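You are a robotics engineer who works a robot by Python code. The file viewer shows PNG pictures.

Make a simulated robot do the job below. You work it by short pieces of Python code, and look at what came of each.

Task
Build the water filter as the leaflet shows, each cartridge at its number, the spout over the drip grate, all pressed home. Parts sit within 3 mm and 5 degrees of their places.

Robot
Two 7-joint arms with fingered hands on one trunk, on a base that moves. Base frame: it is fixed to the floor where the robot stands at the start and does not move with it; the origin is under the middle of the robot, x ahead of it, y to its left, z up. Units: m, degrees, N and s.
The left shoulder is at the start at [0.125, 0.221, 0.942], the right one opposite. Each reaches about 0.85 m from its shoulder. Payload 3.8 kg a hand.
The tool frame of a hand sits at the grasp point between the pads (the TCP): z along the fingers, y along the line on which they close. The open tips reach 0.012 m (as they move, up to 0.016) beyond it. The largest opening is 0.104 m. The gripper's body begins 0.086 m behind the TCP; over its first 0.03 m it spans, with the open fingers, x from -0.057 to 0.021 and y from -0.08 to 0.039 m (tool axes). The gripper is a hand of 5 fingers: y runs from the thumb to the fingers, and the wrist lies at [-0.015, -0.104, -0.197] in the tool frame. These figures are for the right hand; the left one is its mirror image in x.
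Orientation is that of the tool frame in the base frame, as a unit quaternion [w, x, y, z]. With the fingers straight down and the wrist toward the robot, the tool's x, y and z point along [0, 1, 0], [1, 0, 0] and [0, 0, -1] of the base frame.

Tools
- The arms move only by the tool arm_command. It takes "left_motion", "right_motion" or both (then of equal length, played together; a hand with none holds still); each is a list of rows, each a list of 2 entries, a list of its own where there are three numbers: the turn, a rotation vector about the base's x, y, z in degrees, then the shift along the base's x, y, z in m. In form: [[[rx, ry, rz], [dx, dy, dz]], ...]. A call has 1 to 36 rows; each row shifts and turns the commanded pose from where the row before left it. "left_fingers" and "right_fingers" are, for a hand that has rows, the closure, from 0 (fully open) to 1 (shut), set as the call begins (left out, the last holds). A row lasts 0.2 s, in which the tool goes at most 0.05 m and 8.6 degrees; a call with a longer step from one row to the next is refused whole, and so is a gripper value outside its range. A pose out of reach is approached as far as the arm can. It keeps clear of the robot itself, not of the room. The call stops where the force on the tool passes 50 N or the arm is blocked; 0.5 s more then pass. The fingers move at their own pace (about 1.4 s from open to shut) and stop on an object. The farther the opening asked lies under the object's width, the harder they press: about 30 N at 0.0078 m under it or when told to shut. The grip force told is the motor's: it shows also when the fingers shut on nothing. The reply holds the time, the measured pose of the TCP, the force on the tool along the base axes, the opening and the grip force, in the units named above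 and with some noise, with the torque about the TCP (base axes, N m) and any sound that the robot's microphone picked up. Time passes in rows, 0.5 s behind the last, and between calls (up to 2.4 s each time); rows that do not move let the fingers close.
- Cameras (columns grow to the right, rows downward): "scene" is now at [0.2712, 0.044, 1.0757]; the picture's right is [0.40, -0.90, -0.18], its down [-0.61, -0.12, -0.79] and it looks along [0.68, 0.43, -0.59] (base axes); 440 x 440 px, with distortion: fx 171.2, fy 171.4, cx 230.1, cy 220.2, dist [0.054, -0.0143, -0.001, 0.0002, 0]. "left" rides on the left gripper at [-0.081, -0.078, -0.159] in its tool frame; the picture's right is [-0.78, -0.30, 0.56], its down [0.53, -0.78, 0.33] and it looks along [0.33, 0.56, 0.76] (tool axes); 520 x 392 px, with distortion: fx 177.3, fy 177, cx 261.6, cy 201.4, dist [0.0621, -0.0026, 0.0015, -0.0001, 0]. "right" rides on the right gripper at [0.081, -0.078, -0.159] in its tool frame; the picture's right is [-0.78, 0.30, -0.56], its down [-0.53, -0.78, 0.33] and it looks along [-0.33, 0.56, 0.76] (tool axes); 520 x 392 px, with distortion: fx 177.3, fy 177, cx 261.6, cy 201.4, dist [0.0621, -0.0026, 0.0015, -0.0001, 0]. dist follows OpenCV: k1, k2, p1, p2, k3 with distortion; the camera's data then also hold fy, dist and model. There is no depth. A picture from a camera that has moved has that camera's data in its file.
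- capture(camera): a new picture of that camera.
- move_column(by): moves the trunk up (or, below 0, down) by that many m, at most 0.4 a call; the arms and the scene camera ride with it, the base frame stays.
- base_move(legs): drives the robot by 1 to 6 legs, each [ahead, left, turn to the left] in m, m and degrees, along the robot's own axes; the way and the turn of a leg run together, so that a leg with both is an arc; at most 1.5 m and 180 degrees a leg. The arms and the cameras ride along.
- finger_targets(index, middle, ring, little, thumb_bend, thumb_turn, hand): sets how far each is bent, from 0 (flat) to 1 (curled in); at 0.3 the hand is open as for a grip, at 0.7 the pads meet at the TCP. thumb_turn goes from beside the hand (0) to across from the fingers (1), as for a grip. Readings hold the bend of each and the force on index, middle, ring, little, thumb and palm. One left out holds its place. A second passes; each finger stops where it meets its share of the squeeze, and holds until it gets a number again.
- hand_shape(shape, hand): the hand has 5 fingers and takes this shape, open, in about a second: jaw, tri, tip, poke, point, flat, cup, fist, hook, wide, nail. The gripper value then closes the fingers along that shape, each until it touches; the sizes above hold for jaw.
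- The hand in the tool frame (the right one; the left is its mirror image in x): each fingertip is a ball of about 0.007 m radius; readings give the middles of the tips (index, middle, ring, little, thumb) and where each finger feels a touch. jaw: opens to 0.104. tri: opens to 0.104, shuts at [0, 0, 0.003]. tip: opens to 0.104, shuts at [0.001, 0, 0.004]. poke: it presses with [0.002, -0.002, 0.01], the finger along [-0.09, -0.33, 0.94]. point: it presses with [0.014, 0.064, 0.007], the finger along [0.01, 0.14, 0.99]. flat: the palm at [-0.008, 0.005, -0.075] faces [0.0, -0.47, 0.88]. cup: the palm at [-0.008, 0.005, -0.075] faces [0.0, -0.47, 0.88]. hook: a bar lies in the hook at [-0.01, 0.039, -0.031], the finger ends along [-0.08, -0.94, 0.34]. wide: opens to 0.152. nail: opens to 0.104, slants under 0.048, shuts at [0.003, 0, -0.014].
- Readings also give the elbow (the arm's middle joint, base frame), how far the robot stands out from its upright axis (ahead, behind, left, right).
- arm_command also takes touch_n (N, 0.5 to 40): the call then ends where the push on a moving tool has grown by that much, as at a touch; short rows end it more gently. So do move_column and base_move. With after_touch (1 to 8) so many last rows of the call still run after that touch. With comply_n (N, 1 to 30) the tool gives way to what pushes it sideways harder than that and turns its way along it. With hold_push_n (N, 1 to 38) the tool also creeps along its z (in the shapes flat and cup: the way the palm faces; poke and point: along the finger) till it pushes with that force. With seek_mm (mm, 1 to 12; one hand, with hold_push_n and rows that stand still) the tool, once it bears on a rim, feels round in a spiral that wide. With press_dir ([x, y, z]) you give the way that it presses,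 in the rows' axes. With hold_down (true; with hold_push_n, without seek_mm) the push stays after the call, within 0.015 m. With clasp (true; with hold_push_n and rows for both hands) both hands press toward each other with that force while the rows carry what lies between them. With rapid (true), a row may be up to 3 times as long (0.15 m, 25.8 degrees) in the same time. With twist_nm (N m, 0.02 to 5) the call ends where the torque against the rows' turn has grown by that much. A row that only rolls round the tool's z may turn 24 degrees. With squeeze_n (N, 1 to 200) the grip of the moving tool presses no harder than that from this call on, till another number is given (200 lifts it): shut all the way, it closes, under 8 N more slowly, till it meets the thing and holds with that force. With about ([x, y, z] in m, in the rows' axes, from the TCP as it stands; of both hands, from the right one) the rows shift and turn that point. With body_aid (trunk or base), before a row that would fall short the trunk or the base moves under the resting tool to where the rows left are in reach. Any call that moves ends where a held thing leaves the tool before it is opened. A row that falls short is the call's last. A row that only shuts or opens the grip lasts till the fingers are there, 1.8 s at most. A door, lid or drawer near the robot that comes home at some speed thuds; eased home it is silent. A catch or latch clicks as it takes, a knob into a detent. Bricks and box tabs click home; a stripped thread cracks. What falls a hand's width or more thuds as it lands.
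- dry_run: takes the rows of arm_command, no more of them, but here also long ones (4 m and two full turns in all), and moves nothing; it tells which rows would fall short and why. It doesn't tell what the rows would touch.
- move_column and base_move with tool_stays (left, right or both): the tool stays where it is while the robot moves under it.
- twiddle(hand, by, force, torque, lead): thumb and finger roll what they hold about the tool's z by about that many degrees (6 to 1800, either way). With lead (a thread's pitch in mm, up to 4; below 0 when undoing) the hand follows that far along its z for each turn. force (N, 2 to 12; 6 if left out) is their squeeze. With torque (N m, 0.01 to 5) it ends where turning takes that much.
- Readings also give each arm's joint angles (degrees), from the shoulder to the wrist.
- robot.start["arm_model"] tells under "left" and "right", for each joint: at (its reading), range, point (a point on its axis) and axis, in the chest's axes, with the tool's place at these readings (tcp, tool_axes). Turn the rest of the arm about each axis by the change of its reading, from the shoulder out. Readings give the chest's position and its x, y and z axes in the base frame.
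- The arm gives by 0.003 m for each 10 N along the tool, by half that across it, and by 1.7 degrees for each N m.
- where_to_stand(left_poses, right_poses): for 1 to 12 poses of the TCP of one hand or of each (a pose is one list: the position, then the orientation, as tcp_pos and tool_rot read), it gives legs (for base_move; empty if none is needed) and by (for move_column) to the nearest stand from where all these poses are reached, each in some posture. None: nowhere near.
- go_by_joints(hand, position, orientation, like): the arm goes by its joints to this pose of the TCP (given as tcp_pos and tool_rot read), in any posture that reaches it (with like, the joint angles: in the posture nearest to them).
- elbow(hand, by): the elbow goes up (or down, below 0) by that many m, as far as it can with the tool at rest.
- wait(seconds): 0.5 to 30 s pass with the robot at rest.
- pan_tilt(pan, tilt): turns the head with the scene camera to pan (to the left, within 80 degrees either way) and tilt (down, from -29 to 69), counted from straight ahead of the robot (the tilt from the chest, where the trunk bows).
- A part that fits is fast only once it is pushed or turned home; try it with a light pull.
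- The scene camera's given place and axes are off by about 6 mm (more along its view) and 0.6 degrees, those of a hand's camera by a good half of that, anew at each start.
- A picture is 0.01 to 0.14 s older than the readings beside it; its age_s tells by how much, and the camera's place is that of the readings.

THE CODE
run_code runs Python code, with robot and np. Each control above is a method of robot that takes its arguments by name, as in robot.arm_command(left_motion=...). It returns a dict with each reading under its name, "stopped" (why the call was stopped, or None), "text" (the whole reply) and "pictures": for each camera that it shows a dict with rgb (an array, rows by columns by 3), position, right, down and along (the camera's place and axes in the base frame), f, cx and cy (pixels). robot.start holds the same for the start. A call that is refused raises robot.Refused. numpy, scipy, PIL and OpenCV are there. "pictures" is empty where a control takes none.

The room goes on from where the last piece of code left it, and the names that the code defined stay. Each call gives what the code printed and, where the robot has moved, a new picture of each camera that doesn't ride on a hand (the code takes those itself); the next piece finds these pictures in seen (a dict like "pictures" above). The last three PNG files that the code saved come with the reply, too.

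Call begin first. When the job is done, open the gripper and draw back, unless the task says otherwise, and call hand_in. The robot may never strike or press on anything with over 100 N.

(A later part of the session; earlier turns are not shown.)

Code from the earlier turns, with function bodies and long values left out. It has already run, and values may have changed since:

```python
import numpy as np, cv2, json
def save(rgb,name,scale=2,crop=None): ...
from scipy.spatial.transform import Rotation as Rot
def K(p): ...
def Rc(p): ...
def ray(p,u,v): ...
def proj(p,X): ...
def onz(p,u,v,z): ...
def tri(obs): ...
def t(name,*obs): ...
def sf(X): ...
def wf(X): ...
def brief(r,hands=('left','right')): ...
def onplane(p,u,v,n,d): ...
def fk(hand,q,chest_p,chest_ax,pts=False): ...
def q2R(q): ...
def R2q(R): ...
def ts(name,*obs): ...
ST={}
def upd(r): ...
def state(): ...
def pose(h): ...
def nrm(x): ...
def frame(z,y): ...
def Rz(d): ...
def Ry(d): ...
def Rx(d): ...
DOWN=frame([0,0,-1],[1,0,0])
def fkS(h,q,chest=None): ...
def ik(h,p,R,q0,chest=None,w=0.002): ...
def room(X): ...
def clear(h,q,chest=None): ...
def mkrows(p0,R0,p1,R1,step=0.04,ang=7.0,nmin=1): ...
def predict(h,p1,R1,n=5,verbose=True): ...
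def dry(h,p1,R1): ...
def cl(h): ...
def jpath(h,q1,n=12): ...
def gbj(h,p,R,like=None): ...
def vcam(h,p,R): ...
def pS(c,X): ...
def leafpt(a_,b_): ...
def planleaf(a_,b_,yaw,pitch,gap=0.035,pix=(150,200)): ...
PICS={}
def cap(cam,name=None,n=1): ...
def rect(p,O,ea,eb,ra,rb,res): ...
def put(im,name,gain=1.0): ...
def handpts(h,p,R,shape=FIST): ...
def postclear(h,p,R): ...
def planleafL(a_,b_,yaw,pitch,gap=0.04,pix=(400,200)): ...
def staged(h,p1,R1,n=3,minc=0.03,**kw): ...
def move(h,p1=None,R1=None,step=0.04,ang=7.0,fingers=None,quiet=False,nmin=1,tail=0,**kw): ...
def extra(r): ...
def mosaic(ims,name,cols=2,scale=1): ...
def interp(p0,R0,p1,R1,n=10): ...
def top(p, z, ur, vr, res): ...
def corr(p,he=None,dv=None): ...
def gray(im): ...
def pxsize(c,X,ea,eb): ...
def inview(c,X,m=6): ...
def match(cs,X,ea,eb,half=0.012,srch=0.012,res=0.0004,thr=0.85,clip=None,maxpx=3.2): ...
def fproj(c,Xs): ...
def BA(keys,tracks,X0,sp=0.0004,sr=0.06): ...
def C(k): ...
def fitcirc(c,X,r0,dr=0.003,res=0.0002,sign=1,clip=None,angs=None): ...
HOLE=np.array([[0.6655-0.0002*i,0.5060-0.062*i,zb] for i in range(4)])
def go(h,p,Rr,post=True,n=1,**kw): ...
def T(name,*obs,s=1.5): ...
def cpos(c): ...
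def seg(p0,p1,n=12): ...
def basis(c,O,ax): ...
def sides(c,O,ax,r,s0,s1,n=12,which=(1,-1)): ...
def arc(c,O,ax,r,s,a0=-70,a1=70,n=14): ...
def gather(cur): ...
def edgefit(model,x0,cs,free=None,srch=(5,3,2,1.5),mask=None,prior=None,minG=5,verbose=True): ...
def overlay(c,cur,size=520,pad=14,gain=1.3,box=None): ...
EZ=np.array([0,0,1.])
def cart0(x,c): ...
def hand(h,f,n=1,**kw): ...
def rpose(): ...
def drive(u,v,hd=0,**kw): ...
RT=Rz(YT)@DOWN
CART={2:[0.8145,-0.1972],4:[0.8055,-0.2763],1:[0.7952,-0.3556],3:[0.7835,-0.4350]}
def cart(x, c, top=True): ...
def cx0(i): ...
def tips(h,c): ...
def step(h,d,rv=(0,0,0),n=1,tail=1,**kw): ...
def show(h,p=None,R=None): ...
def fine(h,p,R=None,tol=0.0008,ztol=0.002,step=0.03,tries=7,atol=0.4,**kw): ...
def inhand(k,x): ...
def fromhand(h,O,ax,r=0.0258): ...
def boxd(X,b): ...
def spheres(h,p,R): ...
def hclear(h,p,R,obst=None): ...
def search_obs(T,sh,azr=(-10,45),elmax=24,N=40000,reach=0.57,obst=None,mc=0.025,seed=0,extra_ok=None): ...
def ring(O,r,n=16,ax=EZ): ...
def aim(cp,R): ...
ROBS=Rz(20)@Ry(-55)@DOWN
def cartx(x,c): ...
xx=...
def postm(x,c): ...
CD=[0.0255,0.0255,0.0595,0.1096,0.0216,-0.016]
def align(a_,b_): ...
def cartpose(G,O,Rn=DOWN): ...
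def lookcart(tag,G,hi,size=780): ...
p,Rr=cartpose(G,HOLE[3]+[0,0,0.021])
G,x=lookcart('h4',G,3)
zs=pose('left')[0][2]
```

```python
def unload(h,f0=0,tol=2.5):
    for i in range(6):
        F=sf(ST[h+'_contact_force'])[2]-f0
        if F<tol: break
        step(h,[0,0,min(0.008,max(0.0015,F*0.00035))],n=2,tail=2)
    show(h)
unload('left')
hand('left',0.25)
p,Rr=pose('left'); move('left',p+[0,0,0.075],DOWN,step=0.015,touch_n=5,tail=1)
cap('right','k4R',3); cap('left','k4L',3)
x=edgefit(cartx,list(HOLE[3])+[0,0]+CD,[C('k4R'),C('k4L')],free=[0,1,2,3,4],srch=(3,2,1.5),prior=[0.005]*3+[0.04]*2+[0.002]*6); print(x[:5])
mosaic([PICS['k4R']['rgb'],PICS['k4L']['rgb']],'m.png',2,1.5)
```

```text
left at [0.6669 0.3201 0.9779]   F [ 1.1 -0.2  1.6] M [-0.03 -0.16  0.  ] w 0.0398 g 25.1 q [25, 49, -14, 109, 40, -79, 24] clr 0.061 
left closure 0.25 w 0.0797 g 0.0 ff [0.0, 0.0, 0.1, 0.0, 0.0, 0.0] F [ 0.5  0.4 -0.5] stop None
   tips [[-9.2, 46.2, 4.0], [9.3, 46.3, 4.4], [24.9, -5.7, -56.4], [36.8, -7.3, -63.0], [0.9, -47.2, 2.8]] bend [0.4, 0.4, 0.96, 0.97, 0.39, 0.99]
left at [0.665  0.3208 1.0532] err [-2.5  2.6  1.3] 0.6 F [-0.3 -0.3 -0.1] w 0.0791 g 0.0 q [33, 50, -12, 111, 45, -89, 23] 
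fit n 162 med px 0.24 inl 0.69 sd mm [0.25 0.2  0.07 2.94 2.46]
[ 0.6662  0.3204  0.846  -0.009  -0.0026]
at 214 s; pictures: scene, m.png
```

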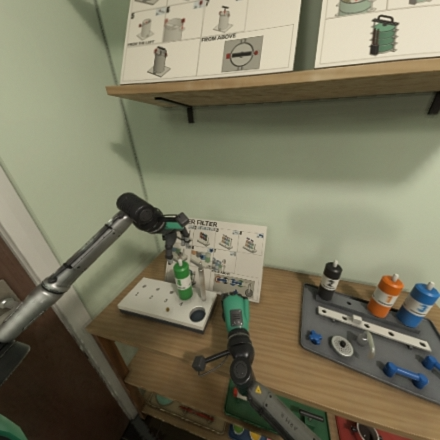

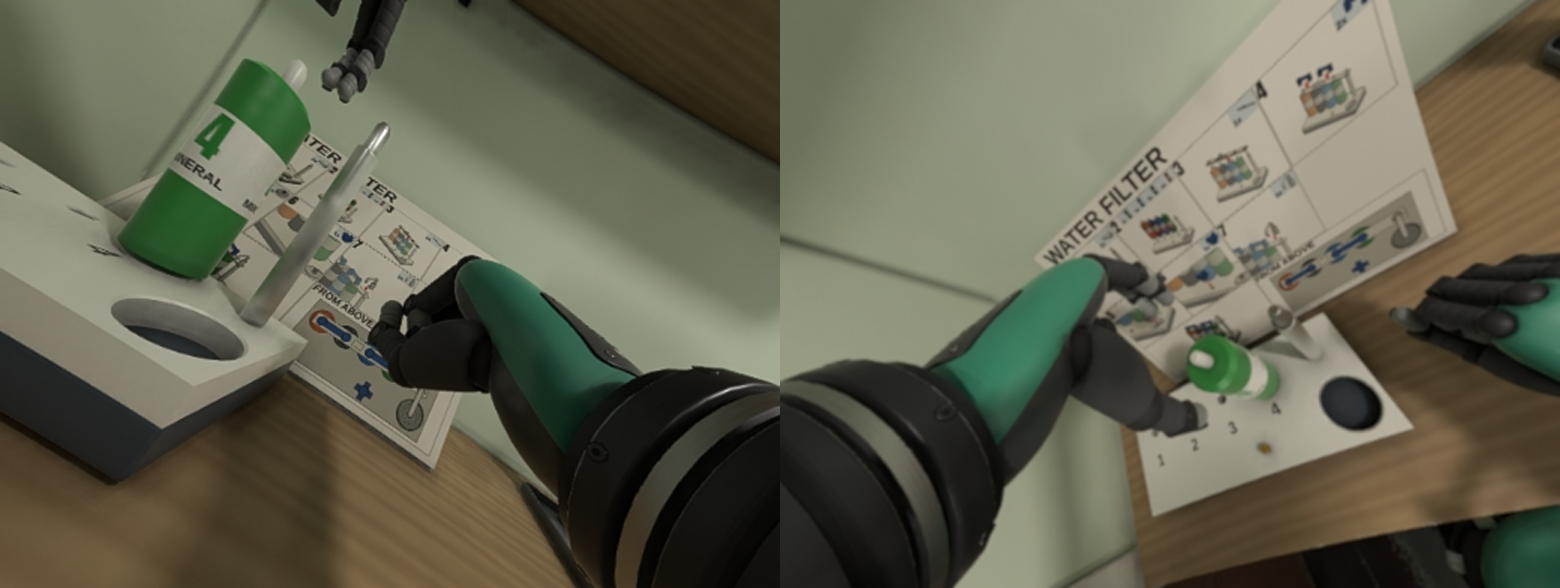

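```python
def to_tray(v0):
    (u0,vv),_=rpose()
    p,Rr=pose('right'); move('right',p+[-0.03,-0.06,0.05],Rr,quiet=True); move('right',[0.59,vv-0.10,0.97],ROBS,quiet=True)
    p,Rr=pose('left'); move('left',[p[0],p[1],max(p[2],1.085)],Rr,quiet=True); staged('left',[0.62,vv+0.25,1.085],DOWN,2)
    drive(0.15,v0); drive(0.175,v0); state(); brief(ST)
def hovercart(i):
    staged('left',[CART[i][0]-0.06,CART[i][1],1.07],RT,2,fingers=0.22)
    fine('left',[CART[i][0],CART[i][1],1.025],RT,tries=2,touch_n=5)
    k='c%db'%i; cap('left',k,3); x=edgefit(cart,cx0(i),[C(k)],free=[0,1],srch=(3,2,1.5)); print(x[:2],CART[i])
    put(overlay(C(k),cart(x,C(k))+tips('left',C(k)),600),'m.png')
CART[3]=[0.7836,-0.4342]; CART[1]=[0.7951,-0.3554]
to_tray(-0.54); hovercart(3)
```

```text
left at [0.6213 0.2508 1.0854] err [ 1.3 -2.7  0.4] 0.4 F [ 0.1  0.2 -0.2] w 0.0791 g 0.1 q [37, 47, -16, 123, 44, -100, 34] 
{'wall': 0.129, 'handle': 0.073, 'back': 0.294, 'wshelf': 0.146, 'table': 0.271}
robot (array([ 0.1466, -0.5443]), 0.09999999999999787) stop None out [0.546, 0.351, 0.508, 0.531]
robot (array([ 0.1696, -0.5455]), -0.10000000000000142) stop None out [0.546, 0.351, 0.507, 0.532]
t 224.8 stopped: None base [0.3826, -0.4241, 24.7] trunk [-0.315, 0.142] out [0.547, 0.351, 0.507, 0.532]
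  left S [ 0.6454 -0.2954  1.0858] F [ 0.3 -0.3 -1.3] w 0.0791 g 0.0 elb [ 0.338 -0.115  1.085] q [37.3, 46.6, -15.8, 123.1, 44.3, -99.9, 34.3]
  right S [ 0.6106 -0.6432  0.9702] F [-0.2  0.2  0.3] w 0.0963 g 0.0 elb [ 0.229 -0.997  1.069] q [7.7, 58.5, -51.4, 128.7, -66.9, -41.0, 106.0]
left at [ 0.7226 -0.4333  1.07  ] err [-1.   0.9  0. ] 0.3 F [-0.5 -0.2 -0.2] w 0.0825 g 0.0 q [54, 26, -36, 103, 33, -96, 33] 
{'wall': 0.77, 'handle': 0.711, 'back': 0.193, 'wshelf': 0.094, 'table': 0.232}
left at [ 0.7813 -0.4335  1.026 ] err [-2.3  0.7  1. ] rot [-0.3 -0.  -0.3] F [-0.6 -0.1  0.9] M [ 0.   -0.01 -0.01] w 0.0825 g 0.0 q [56, 22, -38, 87, 31, -84, 27] clr 0.127 
fit n 77 med px 0.29 inl 0.81 sd mm [0.19 0.18]
[ 0.7813 -0.4342] [0.7836, -0.4342]
at 231 s; pictures: scene, m.png
```

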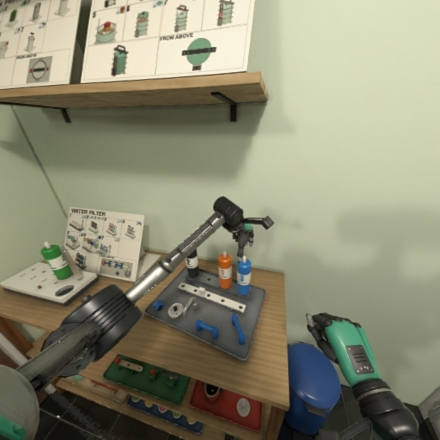

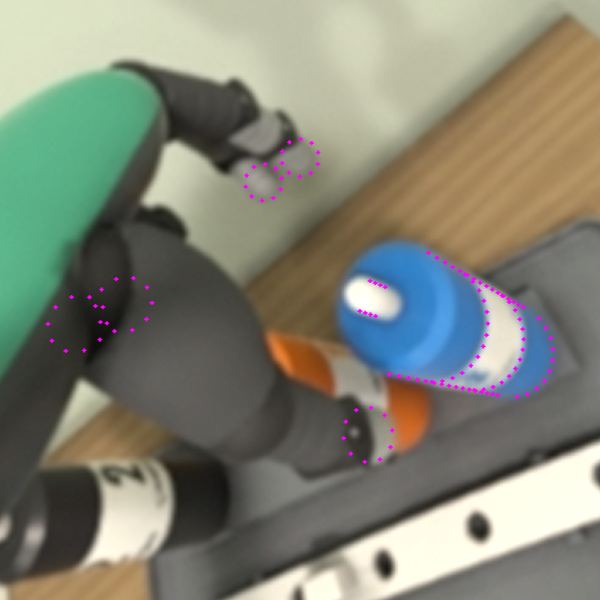

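```python
def touches(h): return [l for l in ST['text'].split('\n') if l.startswith(h+'_touch')]
def pickcart(i,uv):
    r=fine('left',[uv[0],uv[1],0.985],RT,touch_n=4,tries=2)
    if r['stopped']: return None
    r=fine('left',[uv[0],uv[1],0.955],RT,touch_n=4)
    if r['stopped']: return None
    hand('left',0.45,squeeze_n=25); r=hand('left',1.0,n=3,squeeze_n=25); show('left'); print(touches('left'))
    if not 0.036<r['left_gripper_width']<0.046: return None
    for dz in (0.008,0.014,0.03,0.055):
        r=step('left',[0,0,dz],n=max(2,int(dz/0.005)),tail=2,touch_n=12); show('left')
        if r['stopped']: return None
    k='c%de'%i; cap('left',k,3); G=(np.array([0,0,0.133]),np.array([0,0,-1.]))
    put(overlay(C(k),cartx(fromhand('left',*G)[:5]+CD,C(k)),600),'m.png'); print(touches('left'))
    return G
G=pickcart(3,[0.7823,-0.4342])
```

```text
left at [ 0.7806 -0.4333  0.9825] err [-1.7  0.9 -2.5] rot [-0.2 -0.1  0.2] F [-0.9  0.5 -0.5] M [ 0.01 -0.02  0.04] w 0.0825 g 0.1 q [52, 22, -39, 86, 28, -80, 28] clr 0.134 
left at [ 0.7836 -0.4348  0.9552] err [ 1.3 -0.6  0.2] rot [-0.1 -0.1  0.2] F [ 0.1 -0.5 -0.5] M [0.02 0.   0.04] w 0.0825 g 0.1 q [49, 21, -40, 85, 27, -76, 28] clr 0.132 
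left closure 0.45 w 0.057 g 0.1 ff [0.0, 0.0, 0.0, 0.0, 0.1, 0.0] F [-0.8 -0.2  0.5] stop None
   tips [[-9.1, 34.5, 4.1], [9.4, 36.3, 3.6], [25.2, -7.2, -55.4], [36.4, -7.7, -61.0], [0.1, -36.7, 3.5]] bend [0.48, 0.48, 0.95, 0.96, 0.48, 1.0]
left closure 1.0 w 0.04 g 25.0 ff [11.7, 12.0, 0.0, 0.0, 23.8, 0.1] F [-0.8  0.2 -0.2] stop None
   tips [[-8.2, 29.2, 3.7], [8.5, 28.7, 4.3], [24.9, -6.3, -62.9], [36.4, -6.8, -68.7], [0.1, -30.0, 2.8]] bend [0.53, 0.53, 1.0, 1.0, 0.55, 1.0]
left at [ 0.7834 -0.4348  0.9549]   F [-0.8  0.2 -0.2] M [-0.02  0.02  0.01] w 0.04 g 25.0 q [49, 21, -40, 85, 27, -76, 28] clr 0.132 
['left_touch: [[-0.008, 0.0248, 0.0039], [0.0087, 0.0249, 0.0039], -, -, [0.0008, -0.0254, 0.0033]]']
left at [ 0.7827 -0.4348  0.9634]   F [-0.3 -0.9 -3.3] M [-0.03 -0.03 -0.03] w 0.0396 g 25.0 q [50, 21, -40, 85, 27, -77, 28] clr 0.132 
left at [ 0.7841 -0.435   0.9781]   F [-0.3  0.6 -2.5] M [0.03 0.02 0.02] w 0.0396 g 25.4 q [51, 21, -39, 86, 28, -79, 27] clr 0.131 
left at [ 0.784 -0.434  1.009]   F [ 0.3 -0.5 -3.5] M [0.02 0.02 0.03] w 0.0396 g 25.3 q [54, 22, -39, 87, 30, -82, 28] clr 0.132 
left at [ 0.7821 -0.4346  1.0631]   F [ 0.3  0.6 -2.3] M [-0.03  0.   -0.02] w 0.0396 g 24.7 q [60, 21, -37, 87, 32, -89, 27] clr 0.09 
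['left_touch: [[-0.0081, 0.025, 0.0039], [0.009, 0.0253, 0.0034], -, -, [0.0013, -0.0257, 0.0029]]']
at 249 s; pictures: scene, m.png
```

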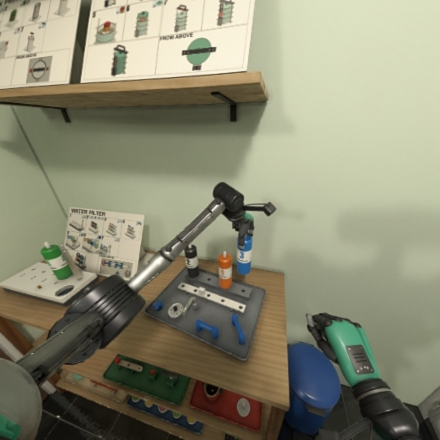

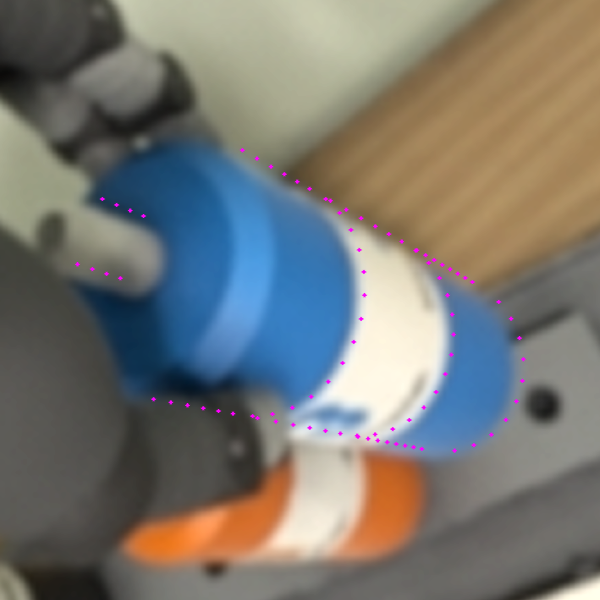

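```python
def to_base(vh,zc=1.06,uc=0.575):
    (u0,vv),_=rpose()
    staged('left',[uc+0.03,vv+0.25,zc],DOWN,2,step=0.025)
    drive(0.145,vv); drive(0.145,0.0); state()
    staged('left',[uc,vh,zc],DOWN,2,step=0.025)
to_base(HOLE[2,1],zc=1.05)
sh=fkS('right',ST['right_joint angles'])[2][1]; print(sh)
for yaw,pit,cp in ((30,55,[0.465,0.14,0.91]),(25,55,[0.42,0.25,0.95]),(35,55,[0.42,0.22,0.95]),(35,48,[0.42,0.22,0.97]),(40,55,[0.42,0.24,0.95]),(30,55,[0.38,0.27,0.93])):
    Rr=Rz(yaw)@Ry(-pit)@DOWN; p=aim(cp,Rr); c=vcam('right',p,Rr); wr=p+Rr@np.array([-0.015,-0.104,-0.197])
    print(yaw,pit,p.round(3),round(hclear('right',p,Rr),3),round(np.linalg.norm(wr-sh),3),fproj(c,np.vstack([HOLE[:3],HOLE[0]+[0,0,0.12],HOLE[2]+[0,0,0.12]])).round(0).tolist())
```

```text
left at [ 0.6069 -0.2938  1.0493] err [ 1.9  1.8 -0.7] 0.7 F [-0.2  0.8 -2.4] w 0.0395 g 25.1 q [23, 53, -11, 132, 44, -94, 38] 
{'wall': 0.649, 'handle': 0.589, 'back': 0.309, 'wshelf': 0.181, 'table': 0.282}
robot (array([ 0.1454, -0.5415]), -0.10000000000000142) stop None out [0.497, 0.346, 0.532, 0.532]
robot (array([ 0.1483, -0.0312]), 0.0) stop None out [0.498, 0.346, 0.531, 0.533]
left at [0.5758 0.3794 1.0503] err [ 0.8 -2.6  0.3] 0.1 F [ 0.9 -0.3 -2.4] w 0.0389 g 25.2 q [-2, 56, 26, 120, 58, -85, 12] 
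{'wall': 0.122, 'handle': 0.077, 'back': 0.34, 'wshelf': 0.204, 'table': 0.317}
[ 0.1727 -0.2546  1.242 ]
30 55 [0.657 0.157 0.883] 0.045 0.532 [[36.0, 110.0], [69.0, 133.0], [103.0, 158.0], [88.0, 39.0], [156.0, 82.0]]
25 55 [0.613 0.251 0.923] 0.017 0.551 [[85.0, 174.0], [120.0, 198.0], [155.0, 222.0], [134.0, 106.0], [204.0, 153.0]]
35 55 [0.61  0.254 0.923] 0.014 0.54 [[123.0, 185.0], [147.0, 205.0], [173.0, 227.0], [164.0, 128.0], [218.0, 163.0]]
35 48 [0.606 0.251 0.922] 0.014 0.527 [[135.0, 173.0], [157.0, 193.0], [181.0, 216.0], [172.0, 116.0], [224.0, 155.0]]
40 55 [0.606 0.29  0.923] 0.004 0.56 [[151.0, 201.0], [172.0, 220.0], [197.0, 242.0], [190.0, 146.0], [241.0, 179.0]]
30 55 [0.572 0.287 0.903] 0.031 0.564 [[149.0, 186.0], [175.0, 206.0], [203.0, 226.0], [188.0, 131.0], [243.0, 167.0]]
at 260 s; pictures: scene
```

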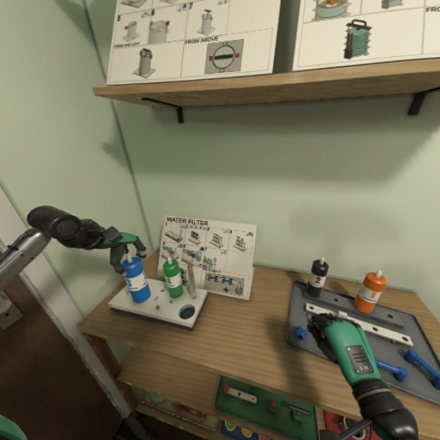

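```python
def observe(cp,yaw,pit=55):
    Rr=Rz(yaw)@Ry(-pit)@DOWN; p=aim(cp,Rr); pre=np.array([0.60,0.08,0.94])
    m=min(hclear('right',a_,b_) for a_,b_ in interp(pre,Rr,p,Rr)); print('obs clearance',round(m,3))
    if m<0.015: return
    if pose('right')[0][1]<0.05: move('right',pre,Rr,quiet=True)
    move('right',p,Rr,step=0.02,touch_n=5,tail=1)
fine('left',[HOLE[2,0],HOLE[2,1]+0.002,1.02],DOWN,step=0.015,touch_n=4,tries=2)
observe([0.45,0.16,0.91],28)
G,x=lookcart('p3',G,2); print(G)
```

```text
left at [0.6633 0.383  1.0205] err [-1.8 -1.   0.5] rot [0.  0.  0.2] F [ 0.3  0.9 -1.7] M [ 0.02  0.01 -0.02] w 0.0386 g 25.0 q [22, 57, -2, 101, 54, -77, 11] clr 0.077 
obs clearance 0.033
right at [0.6461 0.1698 0.8841] err [ 3.6 -0.8  1.4] 0.3 F [-0.4  1.1  0.4] w 0.0963 g 0.1 q [27, 1, -68, 73, -80, -36, 105] 
fit n 171 med px 0.33 inl 0.56 sd mm [0.22 0.24 0.09 2.63 2.95]
tip-hole mm [-1.4  1.7 25.6] tilt deg [0.01 0.07] shift in hand mm [0.3 0.6 0. ]
(array([0.0006, 0.0003, 0.133 ]), array([ 0.0013,  0.0003, -1.    ]))
at 273 s; pictures: scene, m.png
```

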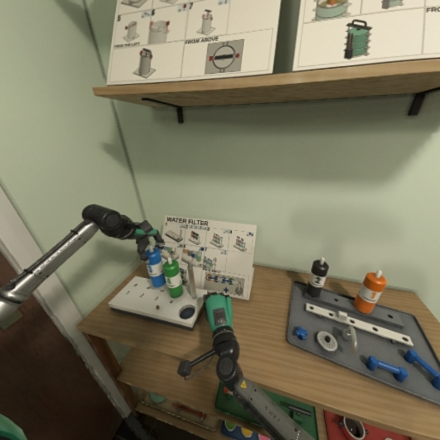

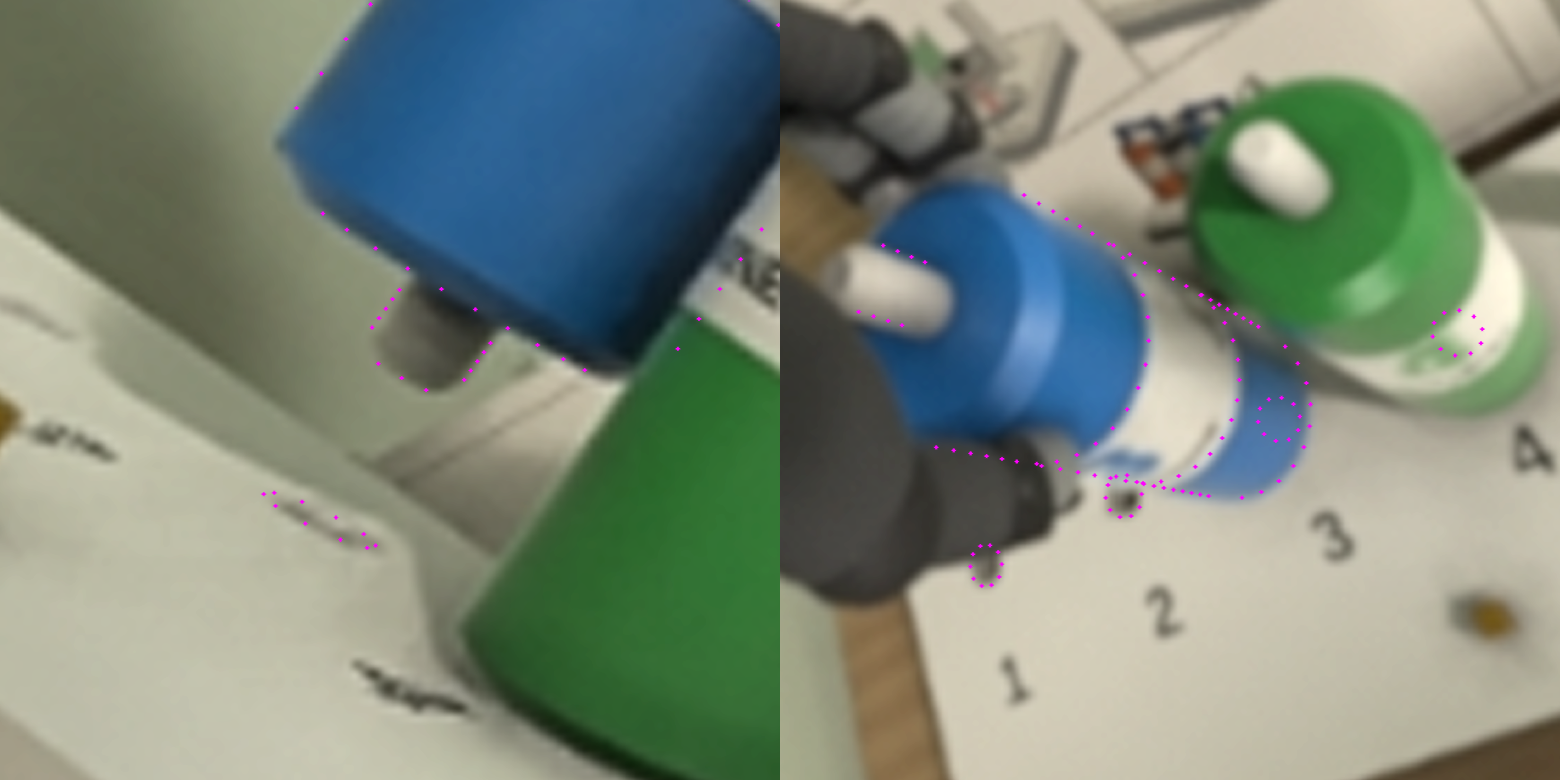

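```python
def descend(h,ptarget,total,F0,fstop=6,dz=0.004,fmax=None,lat=True,tn=6):
    # go down in steps, keeping the measured xy on ptarget while free; returns depth reached
    z0=pose(h)[0][2]; heard=[]
    for i in range(40):
        p=pose(h)[0]; F=sf(ST[h+'_contact_force'])-F0; d=z0-p[2]
        if d>total or F[2]>fstop: break
        e=(ptarget[:2]-p[:2])*0.6 if lat else np.zeros(2)
        r=step(h,[e[0],e[1],-dz],n=2,tail=2,touch_n=tn); p=pose(h)[0]; F=sf(r[h+'_contact_force'])-F0
        print('  d %.1f'%((z0-p[2])*1000),'xy',((p[:2]-ptarget[:2])*1000).round(1),'F',F.round(1),'M',sf(r[h+'_moment']).round(2),'w',r[h+'_gripper_width'],r['stopped'] or '')
        if r['stopped']: break
    return z0-pose(h)[0][2]
def insertcart(G,hi):
    p,Rr=cartpose(G,HOLE[hi]+[0.0003,0,0.020]); fine('left',p,Rr,step=0.01,touch_n=4,tol=0.0007,atol=0.35)
    F0=np.array([0,0,-2.5])
    d=descend('left',p,0.013,F0,fstop=7)
    if d<0.009: print('not in'); return False
    descend('left',p,0.022-d+0.002,F0,fstop=23,dz=0.003,lat=False,tn=15); return True
ok=insertcart(G,2); G2,x=lookcart('j3',G,2)
```

```text
left at [0.6654 0.3811 0.9989] err [ 0.4 -0.1  0.2] rot [-0.2  0.   0.2] F [-0.7 -0.3 -1.3] M [0.03 0.01 0.  ] w 0.0386 g 24.3 q [20, 56, -2, 101, 52, -74, 11] clr 0.077 
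  d 4.5 xy [1.6 0.4] F [0.  0.  0.6] M [-0.01 -0.   -0.03] w 0.0384 
  d 8.1 xy [-0.7  0.2] F [1.6 0.6 1.6] M [-0.02 -0.11  0.01] w 0.0384 
  d 10.3 xy [ 0.8 -0.7] F [0.1 0.3 4.7] M [-0.03 -0.05 -0.02] w 0.0386 
  d 15.4 xy [0.1 0.5] F [-0.5  0.4  5.5] M [ 0.01 -0.07 -0.02] w 0.0386 
  d -1.5 xy [ 0.8 -1.8] F [0.7 0.5 8.1] M [-0.03 -0.05 -0.02] w 0.0386 
  d 1.7 xy [0.1 0.1] F [ 0.3 -1.1 11.5] M [-0.02 -0.    0.02] w 0.0386 
  d 2.1 xy [ 0.1 -0.7] F [ 0.1 -0.2 15.1] M [-0.04  0.02  0.04] w 0.0386 
  >> heard: snap
  d 4.8 xy [ 2.  -0.5] F [ 0.4  1.  12.4] M [-0.03  0.03 -0.03] w 0.0386 
  d 5.1 xy [ 1.7 -0.1] F [ 1.5  0.9 16.8] M [-0.05  0.02  0.02] w 0.0386 
  d 7.3 xy [0.6 0.5] F [ 1.5  0.9 20.3] M [-0.03  0.06  0.02] w 0.0392 
  d 7.5 xy [0.3 0.8] F [ 1.3  0.  23.6] M [0.01 0.09 0.01] w 0.0395 
fit n 144 med px 0.27 inl 0.69 sd mm [0.2  0.24 0.11 2.07 2.4 ]
tip-hole mm [  0.4   0.7 -15. ] tilt deg [-0.47  0.08] shift in hand mm [-1.6 -1.5  3.7]
at 288 s; pictures: scene, m.png
```

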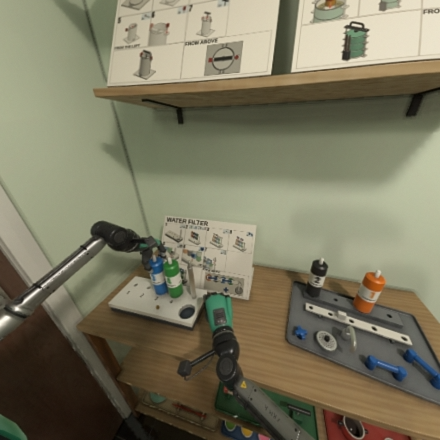

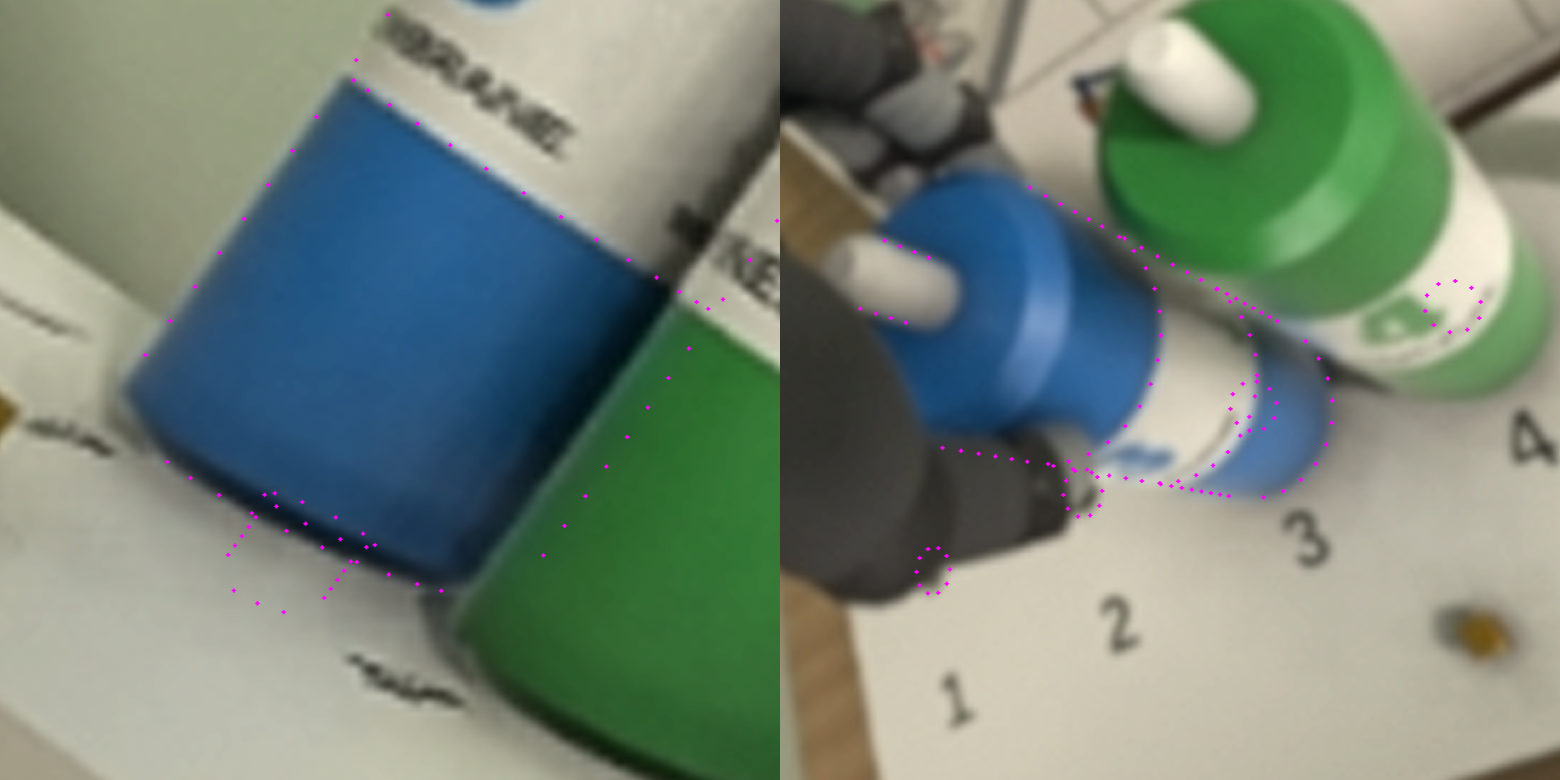

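```python
def letgo(tag,idx):
    unload('left'); hand('left',0.25)
    p,Rr=pose('left'); move('left',p+[0,0,0.075],DOWN,step=0.015,touch_n=5,tail=1)
    cap('right',tag+'R',3); cap('left',tag+'L',3)
    for hi in idx:
        x=edgefit(cartx,list(HOLE[hi])+[0,0]+CD,[C(tag+'R'),C(tag+'L')],free=[0,1,2,3,4],srch=(2.5,2,1.5),prior=[0.005]*3+[0.04]*2+[0.002]*6,verbose=False); print(hi+1,((x[:3]-HOLE[hi])*1000).round(1),np.degrees(x[3:5]).round(1))
    mosaic([PICS[tag+'R']['rgb'],PICS[tag+'L']['rgb']],'k.png',2,1.3)
letgo('k3',[2,3])
CART[2]=[0.8187,-0.1972]
print(edgefit(cart,cx0(2),[C('tR1'),C('c4a')],free=[0,1],srch=(3,2,1.5)))
to_tray(-0.36); hovercart(2)
```

```text
left at [0.6663 0.3804 0.9782]   F [1.8 1.5 2.2] M [ 0.   -0.02 -0.04] w 0.0393 g 25.0 q [18, 55, -2, 100, 51, -72, 11] clr 0.077 
left closure 0.25 w 0.0805 g 0.1 ff [0.0, 0.0, 0.1, 0.0, 0.0, 0.0] F [ 0.3  0.5 -0.1] stop None
   tips [[-8.8, 46.2, 3.8], [8.3, 46.9, 3.9], [25.1, -7.5, -55.8], [35.8, -8.5, -61.9], [0.1, -46.8, 2.9]] bend [0.4, 0.4, 0.95, 0.96, 0.39, 0.98]
left at [0.6649 0.3816 1.0505] err [-0.1  1.8 -3.8] 0.2 F [-0.  -0.8 -0.7] w 0.0805 g 0.1 q [26, 58, -2, 102, 55, -81, 11] 
3 [ 2.1 -1.5  1.1] [-0.8  0.6]
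4 [ 1.2 -0.2  0.9] [-0.   0.2]
fit n 152 med px 0.29 inl 0.63 sd mm [0.13 0.08]
[ 0.8184 -0.1973  0.825   0.      0.      0.0255]
left at [0.6197 0.219  1.0836] err [-0.3  0.3 -1.4] 0.3 F [-0.6 -0.5  0.1] w 0.0805 g 0.1 q [36, 50, -16, 124, 46, -97, 35] 
{'wall': 0.153, 'handle': 0.099, 'back': 0.296, 'wshelf': 0.15, 'table': 0.284}
robot (array([ 0.1487, -0.3526]), -0.40000000000000213) stop None out [0.544, 0.347, 0.522, 0.524]
robot (array([ 0.1712, -0.355 ]), -0.10000000000000142) stop None out [0.544, 0.359, 0.521, 0.525]
t 307.5 stopped: None base [0.3041, -0.2506, 24.7] trunk [-0.316, 0.141] out [0.544, 0.359, 0.521, 0.525]
  left S [ 0.6449 -0.1046  1.0831] F [-0.4 -0.2 -0.8] w 0.0805 g 0.1 elb [0.328 0.084 1.097] q [36.0, 50.3, -15.8, 123.6, 46.5, -96.7, 35.1]
  right S [ 0.6184 -0.454   0.9696] F [ 0.1 -0.3  0.7] w 0.0963 g 0.1 elb [ 0.228 -0.809  1.062] q [6.2, 55.9, -48.8, 127.6, -66.0, -38.6, 103.7]
left at [ 0.7575 -0.1976  1.0709] err [-1.2 -0.4  0.9] 0.4 F [0.4 0.7 0.9] w 0.0839 g 0.1 q [56, 30, -34, 96, 38, -90, 25] 
{'wall': 0.565, 'handle': 0.508, 'back': 0.158, 'wshelf': 0.084, 'table': 0.245}
left at [ 0.8195 -0.1972  1.0258] err [ 0.8 -0.   0.8] rot [-0.1  0.2  0.1] F [-0.4  0.4 -0.5] M [0.   0.01 0.01] w 0.0839 g 0.1 q [59, 24, -36, 78, 35, -79, 19] clr 0.095 
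fit n 76 med px 0.37 inl 0.68 sd mm [0.15 0.17]
[ 0.8195 -0.1969] [0.8187, -0.1972]
at 314 s; pictures: scene, k.png, m.png
```

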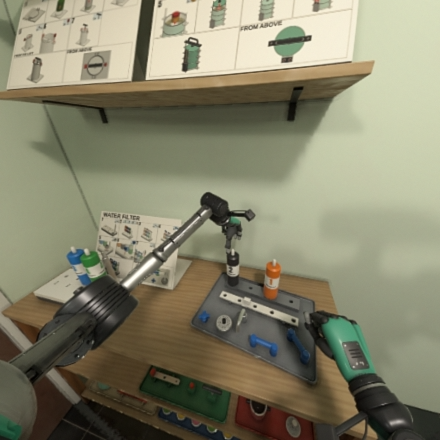

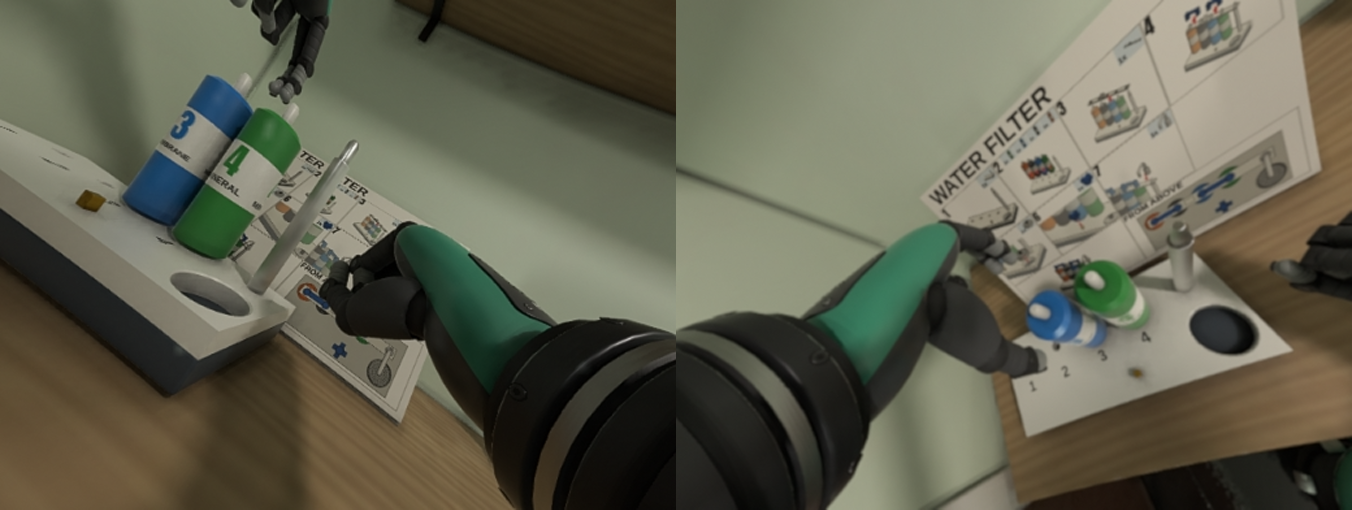

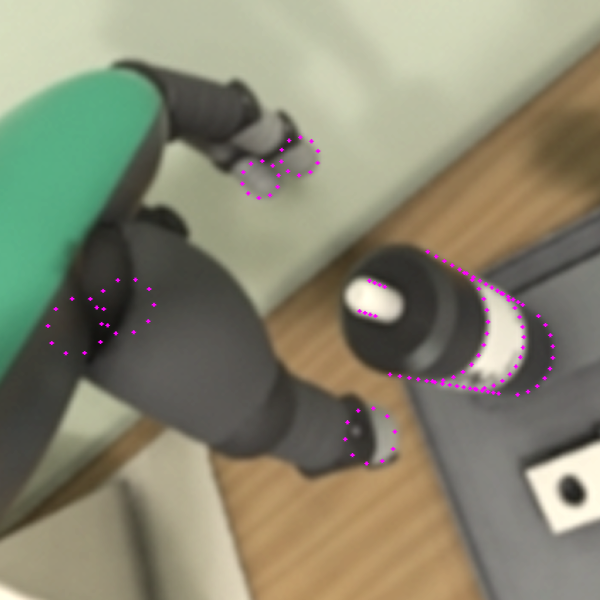

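```python
G=pickcart(2,[0.8195,-0.1971])
if G is not None:
    to_base(HOLE[1,1],zc=1.05)
    fine('left',[HOLE[1,0],HOLE[1,1]+0.002,1.02],DOWN,step=0.015,touch_n=4,tries=2)
    observe([0.39,0.23,0.93],25)
    G,x=lookcart('p2',G,1); print(G)
```

```text
left at [ 0.8192 -0.1977  0.9853] err [-0.3 -0.6  0.3] rot [-0.1  0.2  0.1] F [0.7 1.  0. ] M [-0.    0.01 -0.01] w 0.0839 g 0.1 q [55, 24, -37, 77, 34, -75, 20] clr 0.096 
left at [ 0.8197 -0.1973  0.9542] err [ 0.2 -0.2 -0.8] rot [ 0.  -0.3  0. ] F [-0.2  0.3  0.5] M [0.03 0.02 0.  ] w 0.0839 g 0.0 q [52, 23, -38, 75, 32, -71, 19] clr 0.095 
left closure 0.45 w 0.0562 g 0.0 ff [0.1, 0.1, 0.0, 0.0, 0.0, 0.0] F [-0.4 -0.2 -0.4] stop None
   tips [[-8.3, 36.1, 4.5], [8.7, 35.8, 3.6], [25.1, -7.5, -55.8], [35.8, -8.5, -61.9], [-0.2, -36.5, 3.5]] bend [0.48, 0.48, 0.95, 0.96, 0.5, 1.0]
left closure 1.0 w 0.0412 g 24.9 ff [12.4, 12.2, 0.0, 0.0, 24.2, 0.0] F [-0.8  0.4  1.4] stop None
   tips [[-8.9, 30.6, 3.2], [7.6, 28.9, 3.9], [24.5, -8.1, -62.0], [36.3, -8.2, -67.6], [-1.1, -29.6, 3.0]] bend [0.52, 0.53, 1.0, 1.0, 0.55, 1.0]
left at [ 0.8196 -0.1973  0.9541]   F [-0.8  0.4  1.4] M [-0.02  0.04 -0.01] w 0.0412 g 24.9 q [53, 23, -38, 75, 32, -71, 19] clr 0.095 
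['left_touch: [[-0.0087, 0.026, 0.0046], [0.0087, 0.0247, 0.004], -, -, [-0.001, -0.0246, 0.003]]']
left at [ 0.8204 -0.1951  0.9613]   F [ 0.3  0.3 -2. ] M [ 0.01  0.03 -0.03] w 0.0406 g 24.8 q [53, 24, -38, 75, 33, -72, 19] clr 0.094 
left at [ 0.8223 -0.196   0.9766]   F [ 0.3 -0.  -1.5] M [ 0.   -0.04  0.  ] w 0.0406 g 25.1 q [54, 23, -37, 76, 33, -73, 19] clr 0.093 
left at [ 0.8199 -0.1962  1.0058]   F [-1.1  0.9 -1.4] M [-0.   -0.03 -0.02] w 0.0406 g 25.1 q [57, 23, -36, 77, 34, -77, 19] clr 0.094 
left at [ 0.819  -0.1963  1.061 ]   F [-0.3 -0.4 -2.1] M [-0.   -0.01  0.04] w 0.0406 g 24.9 q [62, 24, -36, 78, 36, -83, 19] clr 0.094 
['left_touch: [[-0.0085, 0.0255, 0.004], [0.008, 0.0251, 0.0042], -, -, [-0.0009, -0.0238, 0.0028]]']
left at [ 0.6049 -0.1046  1.0476] err [-0.1  0.4 -2.4] 0.3 F [ 0.4  0.1 -2.2] w 0.0403 g 24.8 q [22, 57, -11, 133, 46, -91, 40] 
{'wall': 0.455, 'handle': 0.397, 'back': 0.309, 'wshelf': 0.184, 'table': 0.296}
robot (array([ 0.1487, -0.3564]), 0.1999999999999993) stop None out [0.495, 0.348, 0.543, 0.525]
robot (array([ 0.1469, -0.0071]), -0.5) stop None out [0.496, 0.346, 0.541, 0.527]
left at [0.5769 0.4441 1.0489] err [ 1.9  0.1 -1.1] 0.2 F [-0.6 -0.1 -2.8] w 0.0402 g 25.0 q [-6, 58, 30, 115, 61, -82, 7] 
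{'wall': 0.087, 'handle': 0.053, 'back': 0.337, 'wshelf': 0.204, 'table': 0.313}
left at [0.6655 0.4457 1.0205] err [ 0.2 -0.3  0.5] rot [0.1 0.1 0.1] F [ 0.4 -0.2 -1.7] M [-0.03 -0.02  0.  ] w 0.0398 g 25.1 q [21, 62, -1, 97, 59, -73, 7] clr 0.047 
obs clearance 0.028
right at [0.5821 0.2322 0.905 ] err [-0.8  1.6  2.3] 0.2 F [0.1 0.  0.8] w 0.0963 g 0.2 q [23, -3, -74, 80, -77, -47, 94] 
fit n 168 med px 0.26 inl 0.7 sd mm [0.29 0.26 0.13 3.01 2.91]
tip-hole mm [-1.   0.4 27.4] tilt deg [0.17 0.21] shift in hand mm [-1.2 -1.5  1.8]
(array([-0.0015, -0.0012,  0.1312]), array([ 0.0054,  0.0019, -1.    ]))
at 354 s; pictures: scene, m.png
```

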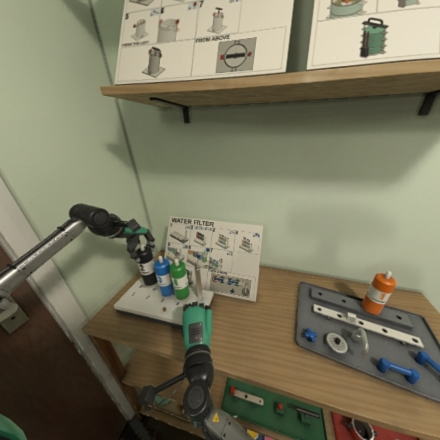

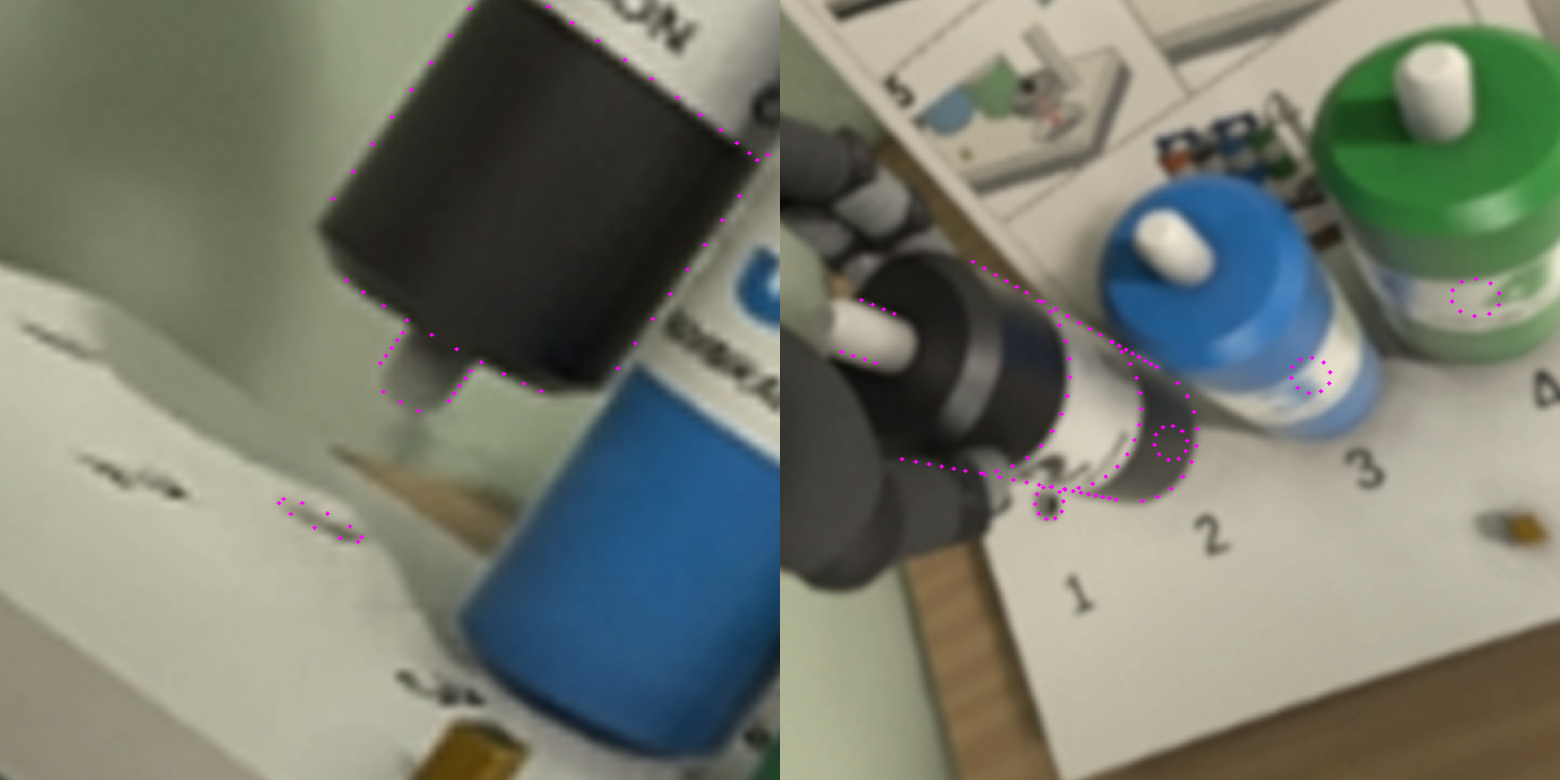

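```python
G=(np.array([G[0][0],G[0][1],0.132]),G[1])
ok=insertcart(G,1); print(cl('left')); G2,x=lookcart('j2',G,1)
```

```text
left at [0.666  0.4448 0.9983] err [-0.5 -0.   0.6] rot [-0.1 -0.2  0.1] F [ 0.4 -0.2 -2. ] M [-0.02  0.03  0.01] w 0.0403 g 25.2 q [18, 61, -2, 96, 58, -70, 7] clr 0.045 
  d 4.8 xy [-1.5 -0.5] F [-0.8 -0.4 -0.8] M [0.02 0.   0.01] w 0.0403 
  d 8.6 xy [-0.2  0.9] F [-0.4 -0.9  0.6] M [0.   0.01 0.01] w 0.0403 
  d 10.1 xy [0.3 0.7] F [-0.9 -0.7  5.1] M [-0.03  0.01 -0.04] w 0.04 
  d 13.9 xy [-0.8  0.3] F [-1.3  0.7  5.6] M [ 0.    0.01 -0.01] w 0.04 
  d 2.3 xy [-0.2 -1.2] F [0.8 0.3 8.1] M [ 0.03  0.05 -0.01] w 0.0402 
  d 3.0 xy [-1.9 -1.7] F [-1.6  0.2 11.3] M [0.02 0.09 0.03] w 0.0402 
  d 3.0 xy [ 0.4 -1.2] F [ 0.1  0.4 12.9] M [0.   0.08 0.01] w 0.0401 
  >> heard: snap
  d 7.3 xy [ 0.3 -0.8] F [-0.7  0.3 12. ] M [-0.01  0.13  0.03] w 0.0402 
  d 8.5 xy [0.  0.9] F [-2.2  1.1 15.3] M [0.03 0.09 0.01] w 0.0402 
  d 9.0 xy [0.6 1.2] F [-3.5  1.  20.9] M [0.01 0.21 0.08] w 0.04 
  d 8.2 xy [1.1 0.7] F [-3.1  0.3 23.4] M [0.   0.15 0.04] w 0.0411 
{'wall': 0.093, 'handle': 0.046, 'back': 0.249, 'wshelf': 0.207, 'table': 0.24}
fit n 164 med px 0.36 inl 0.65 sd mm [0.2  0.24 0.11 1.95 2.18]
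tip-hole mm [  0.6   0.4 -15.1] tilt deg [ 0.1  -0.05] shift in hand mm [-2.6 -0.3  2.5]
at 370 s; pictures: scene, m.png
```

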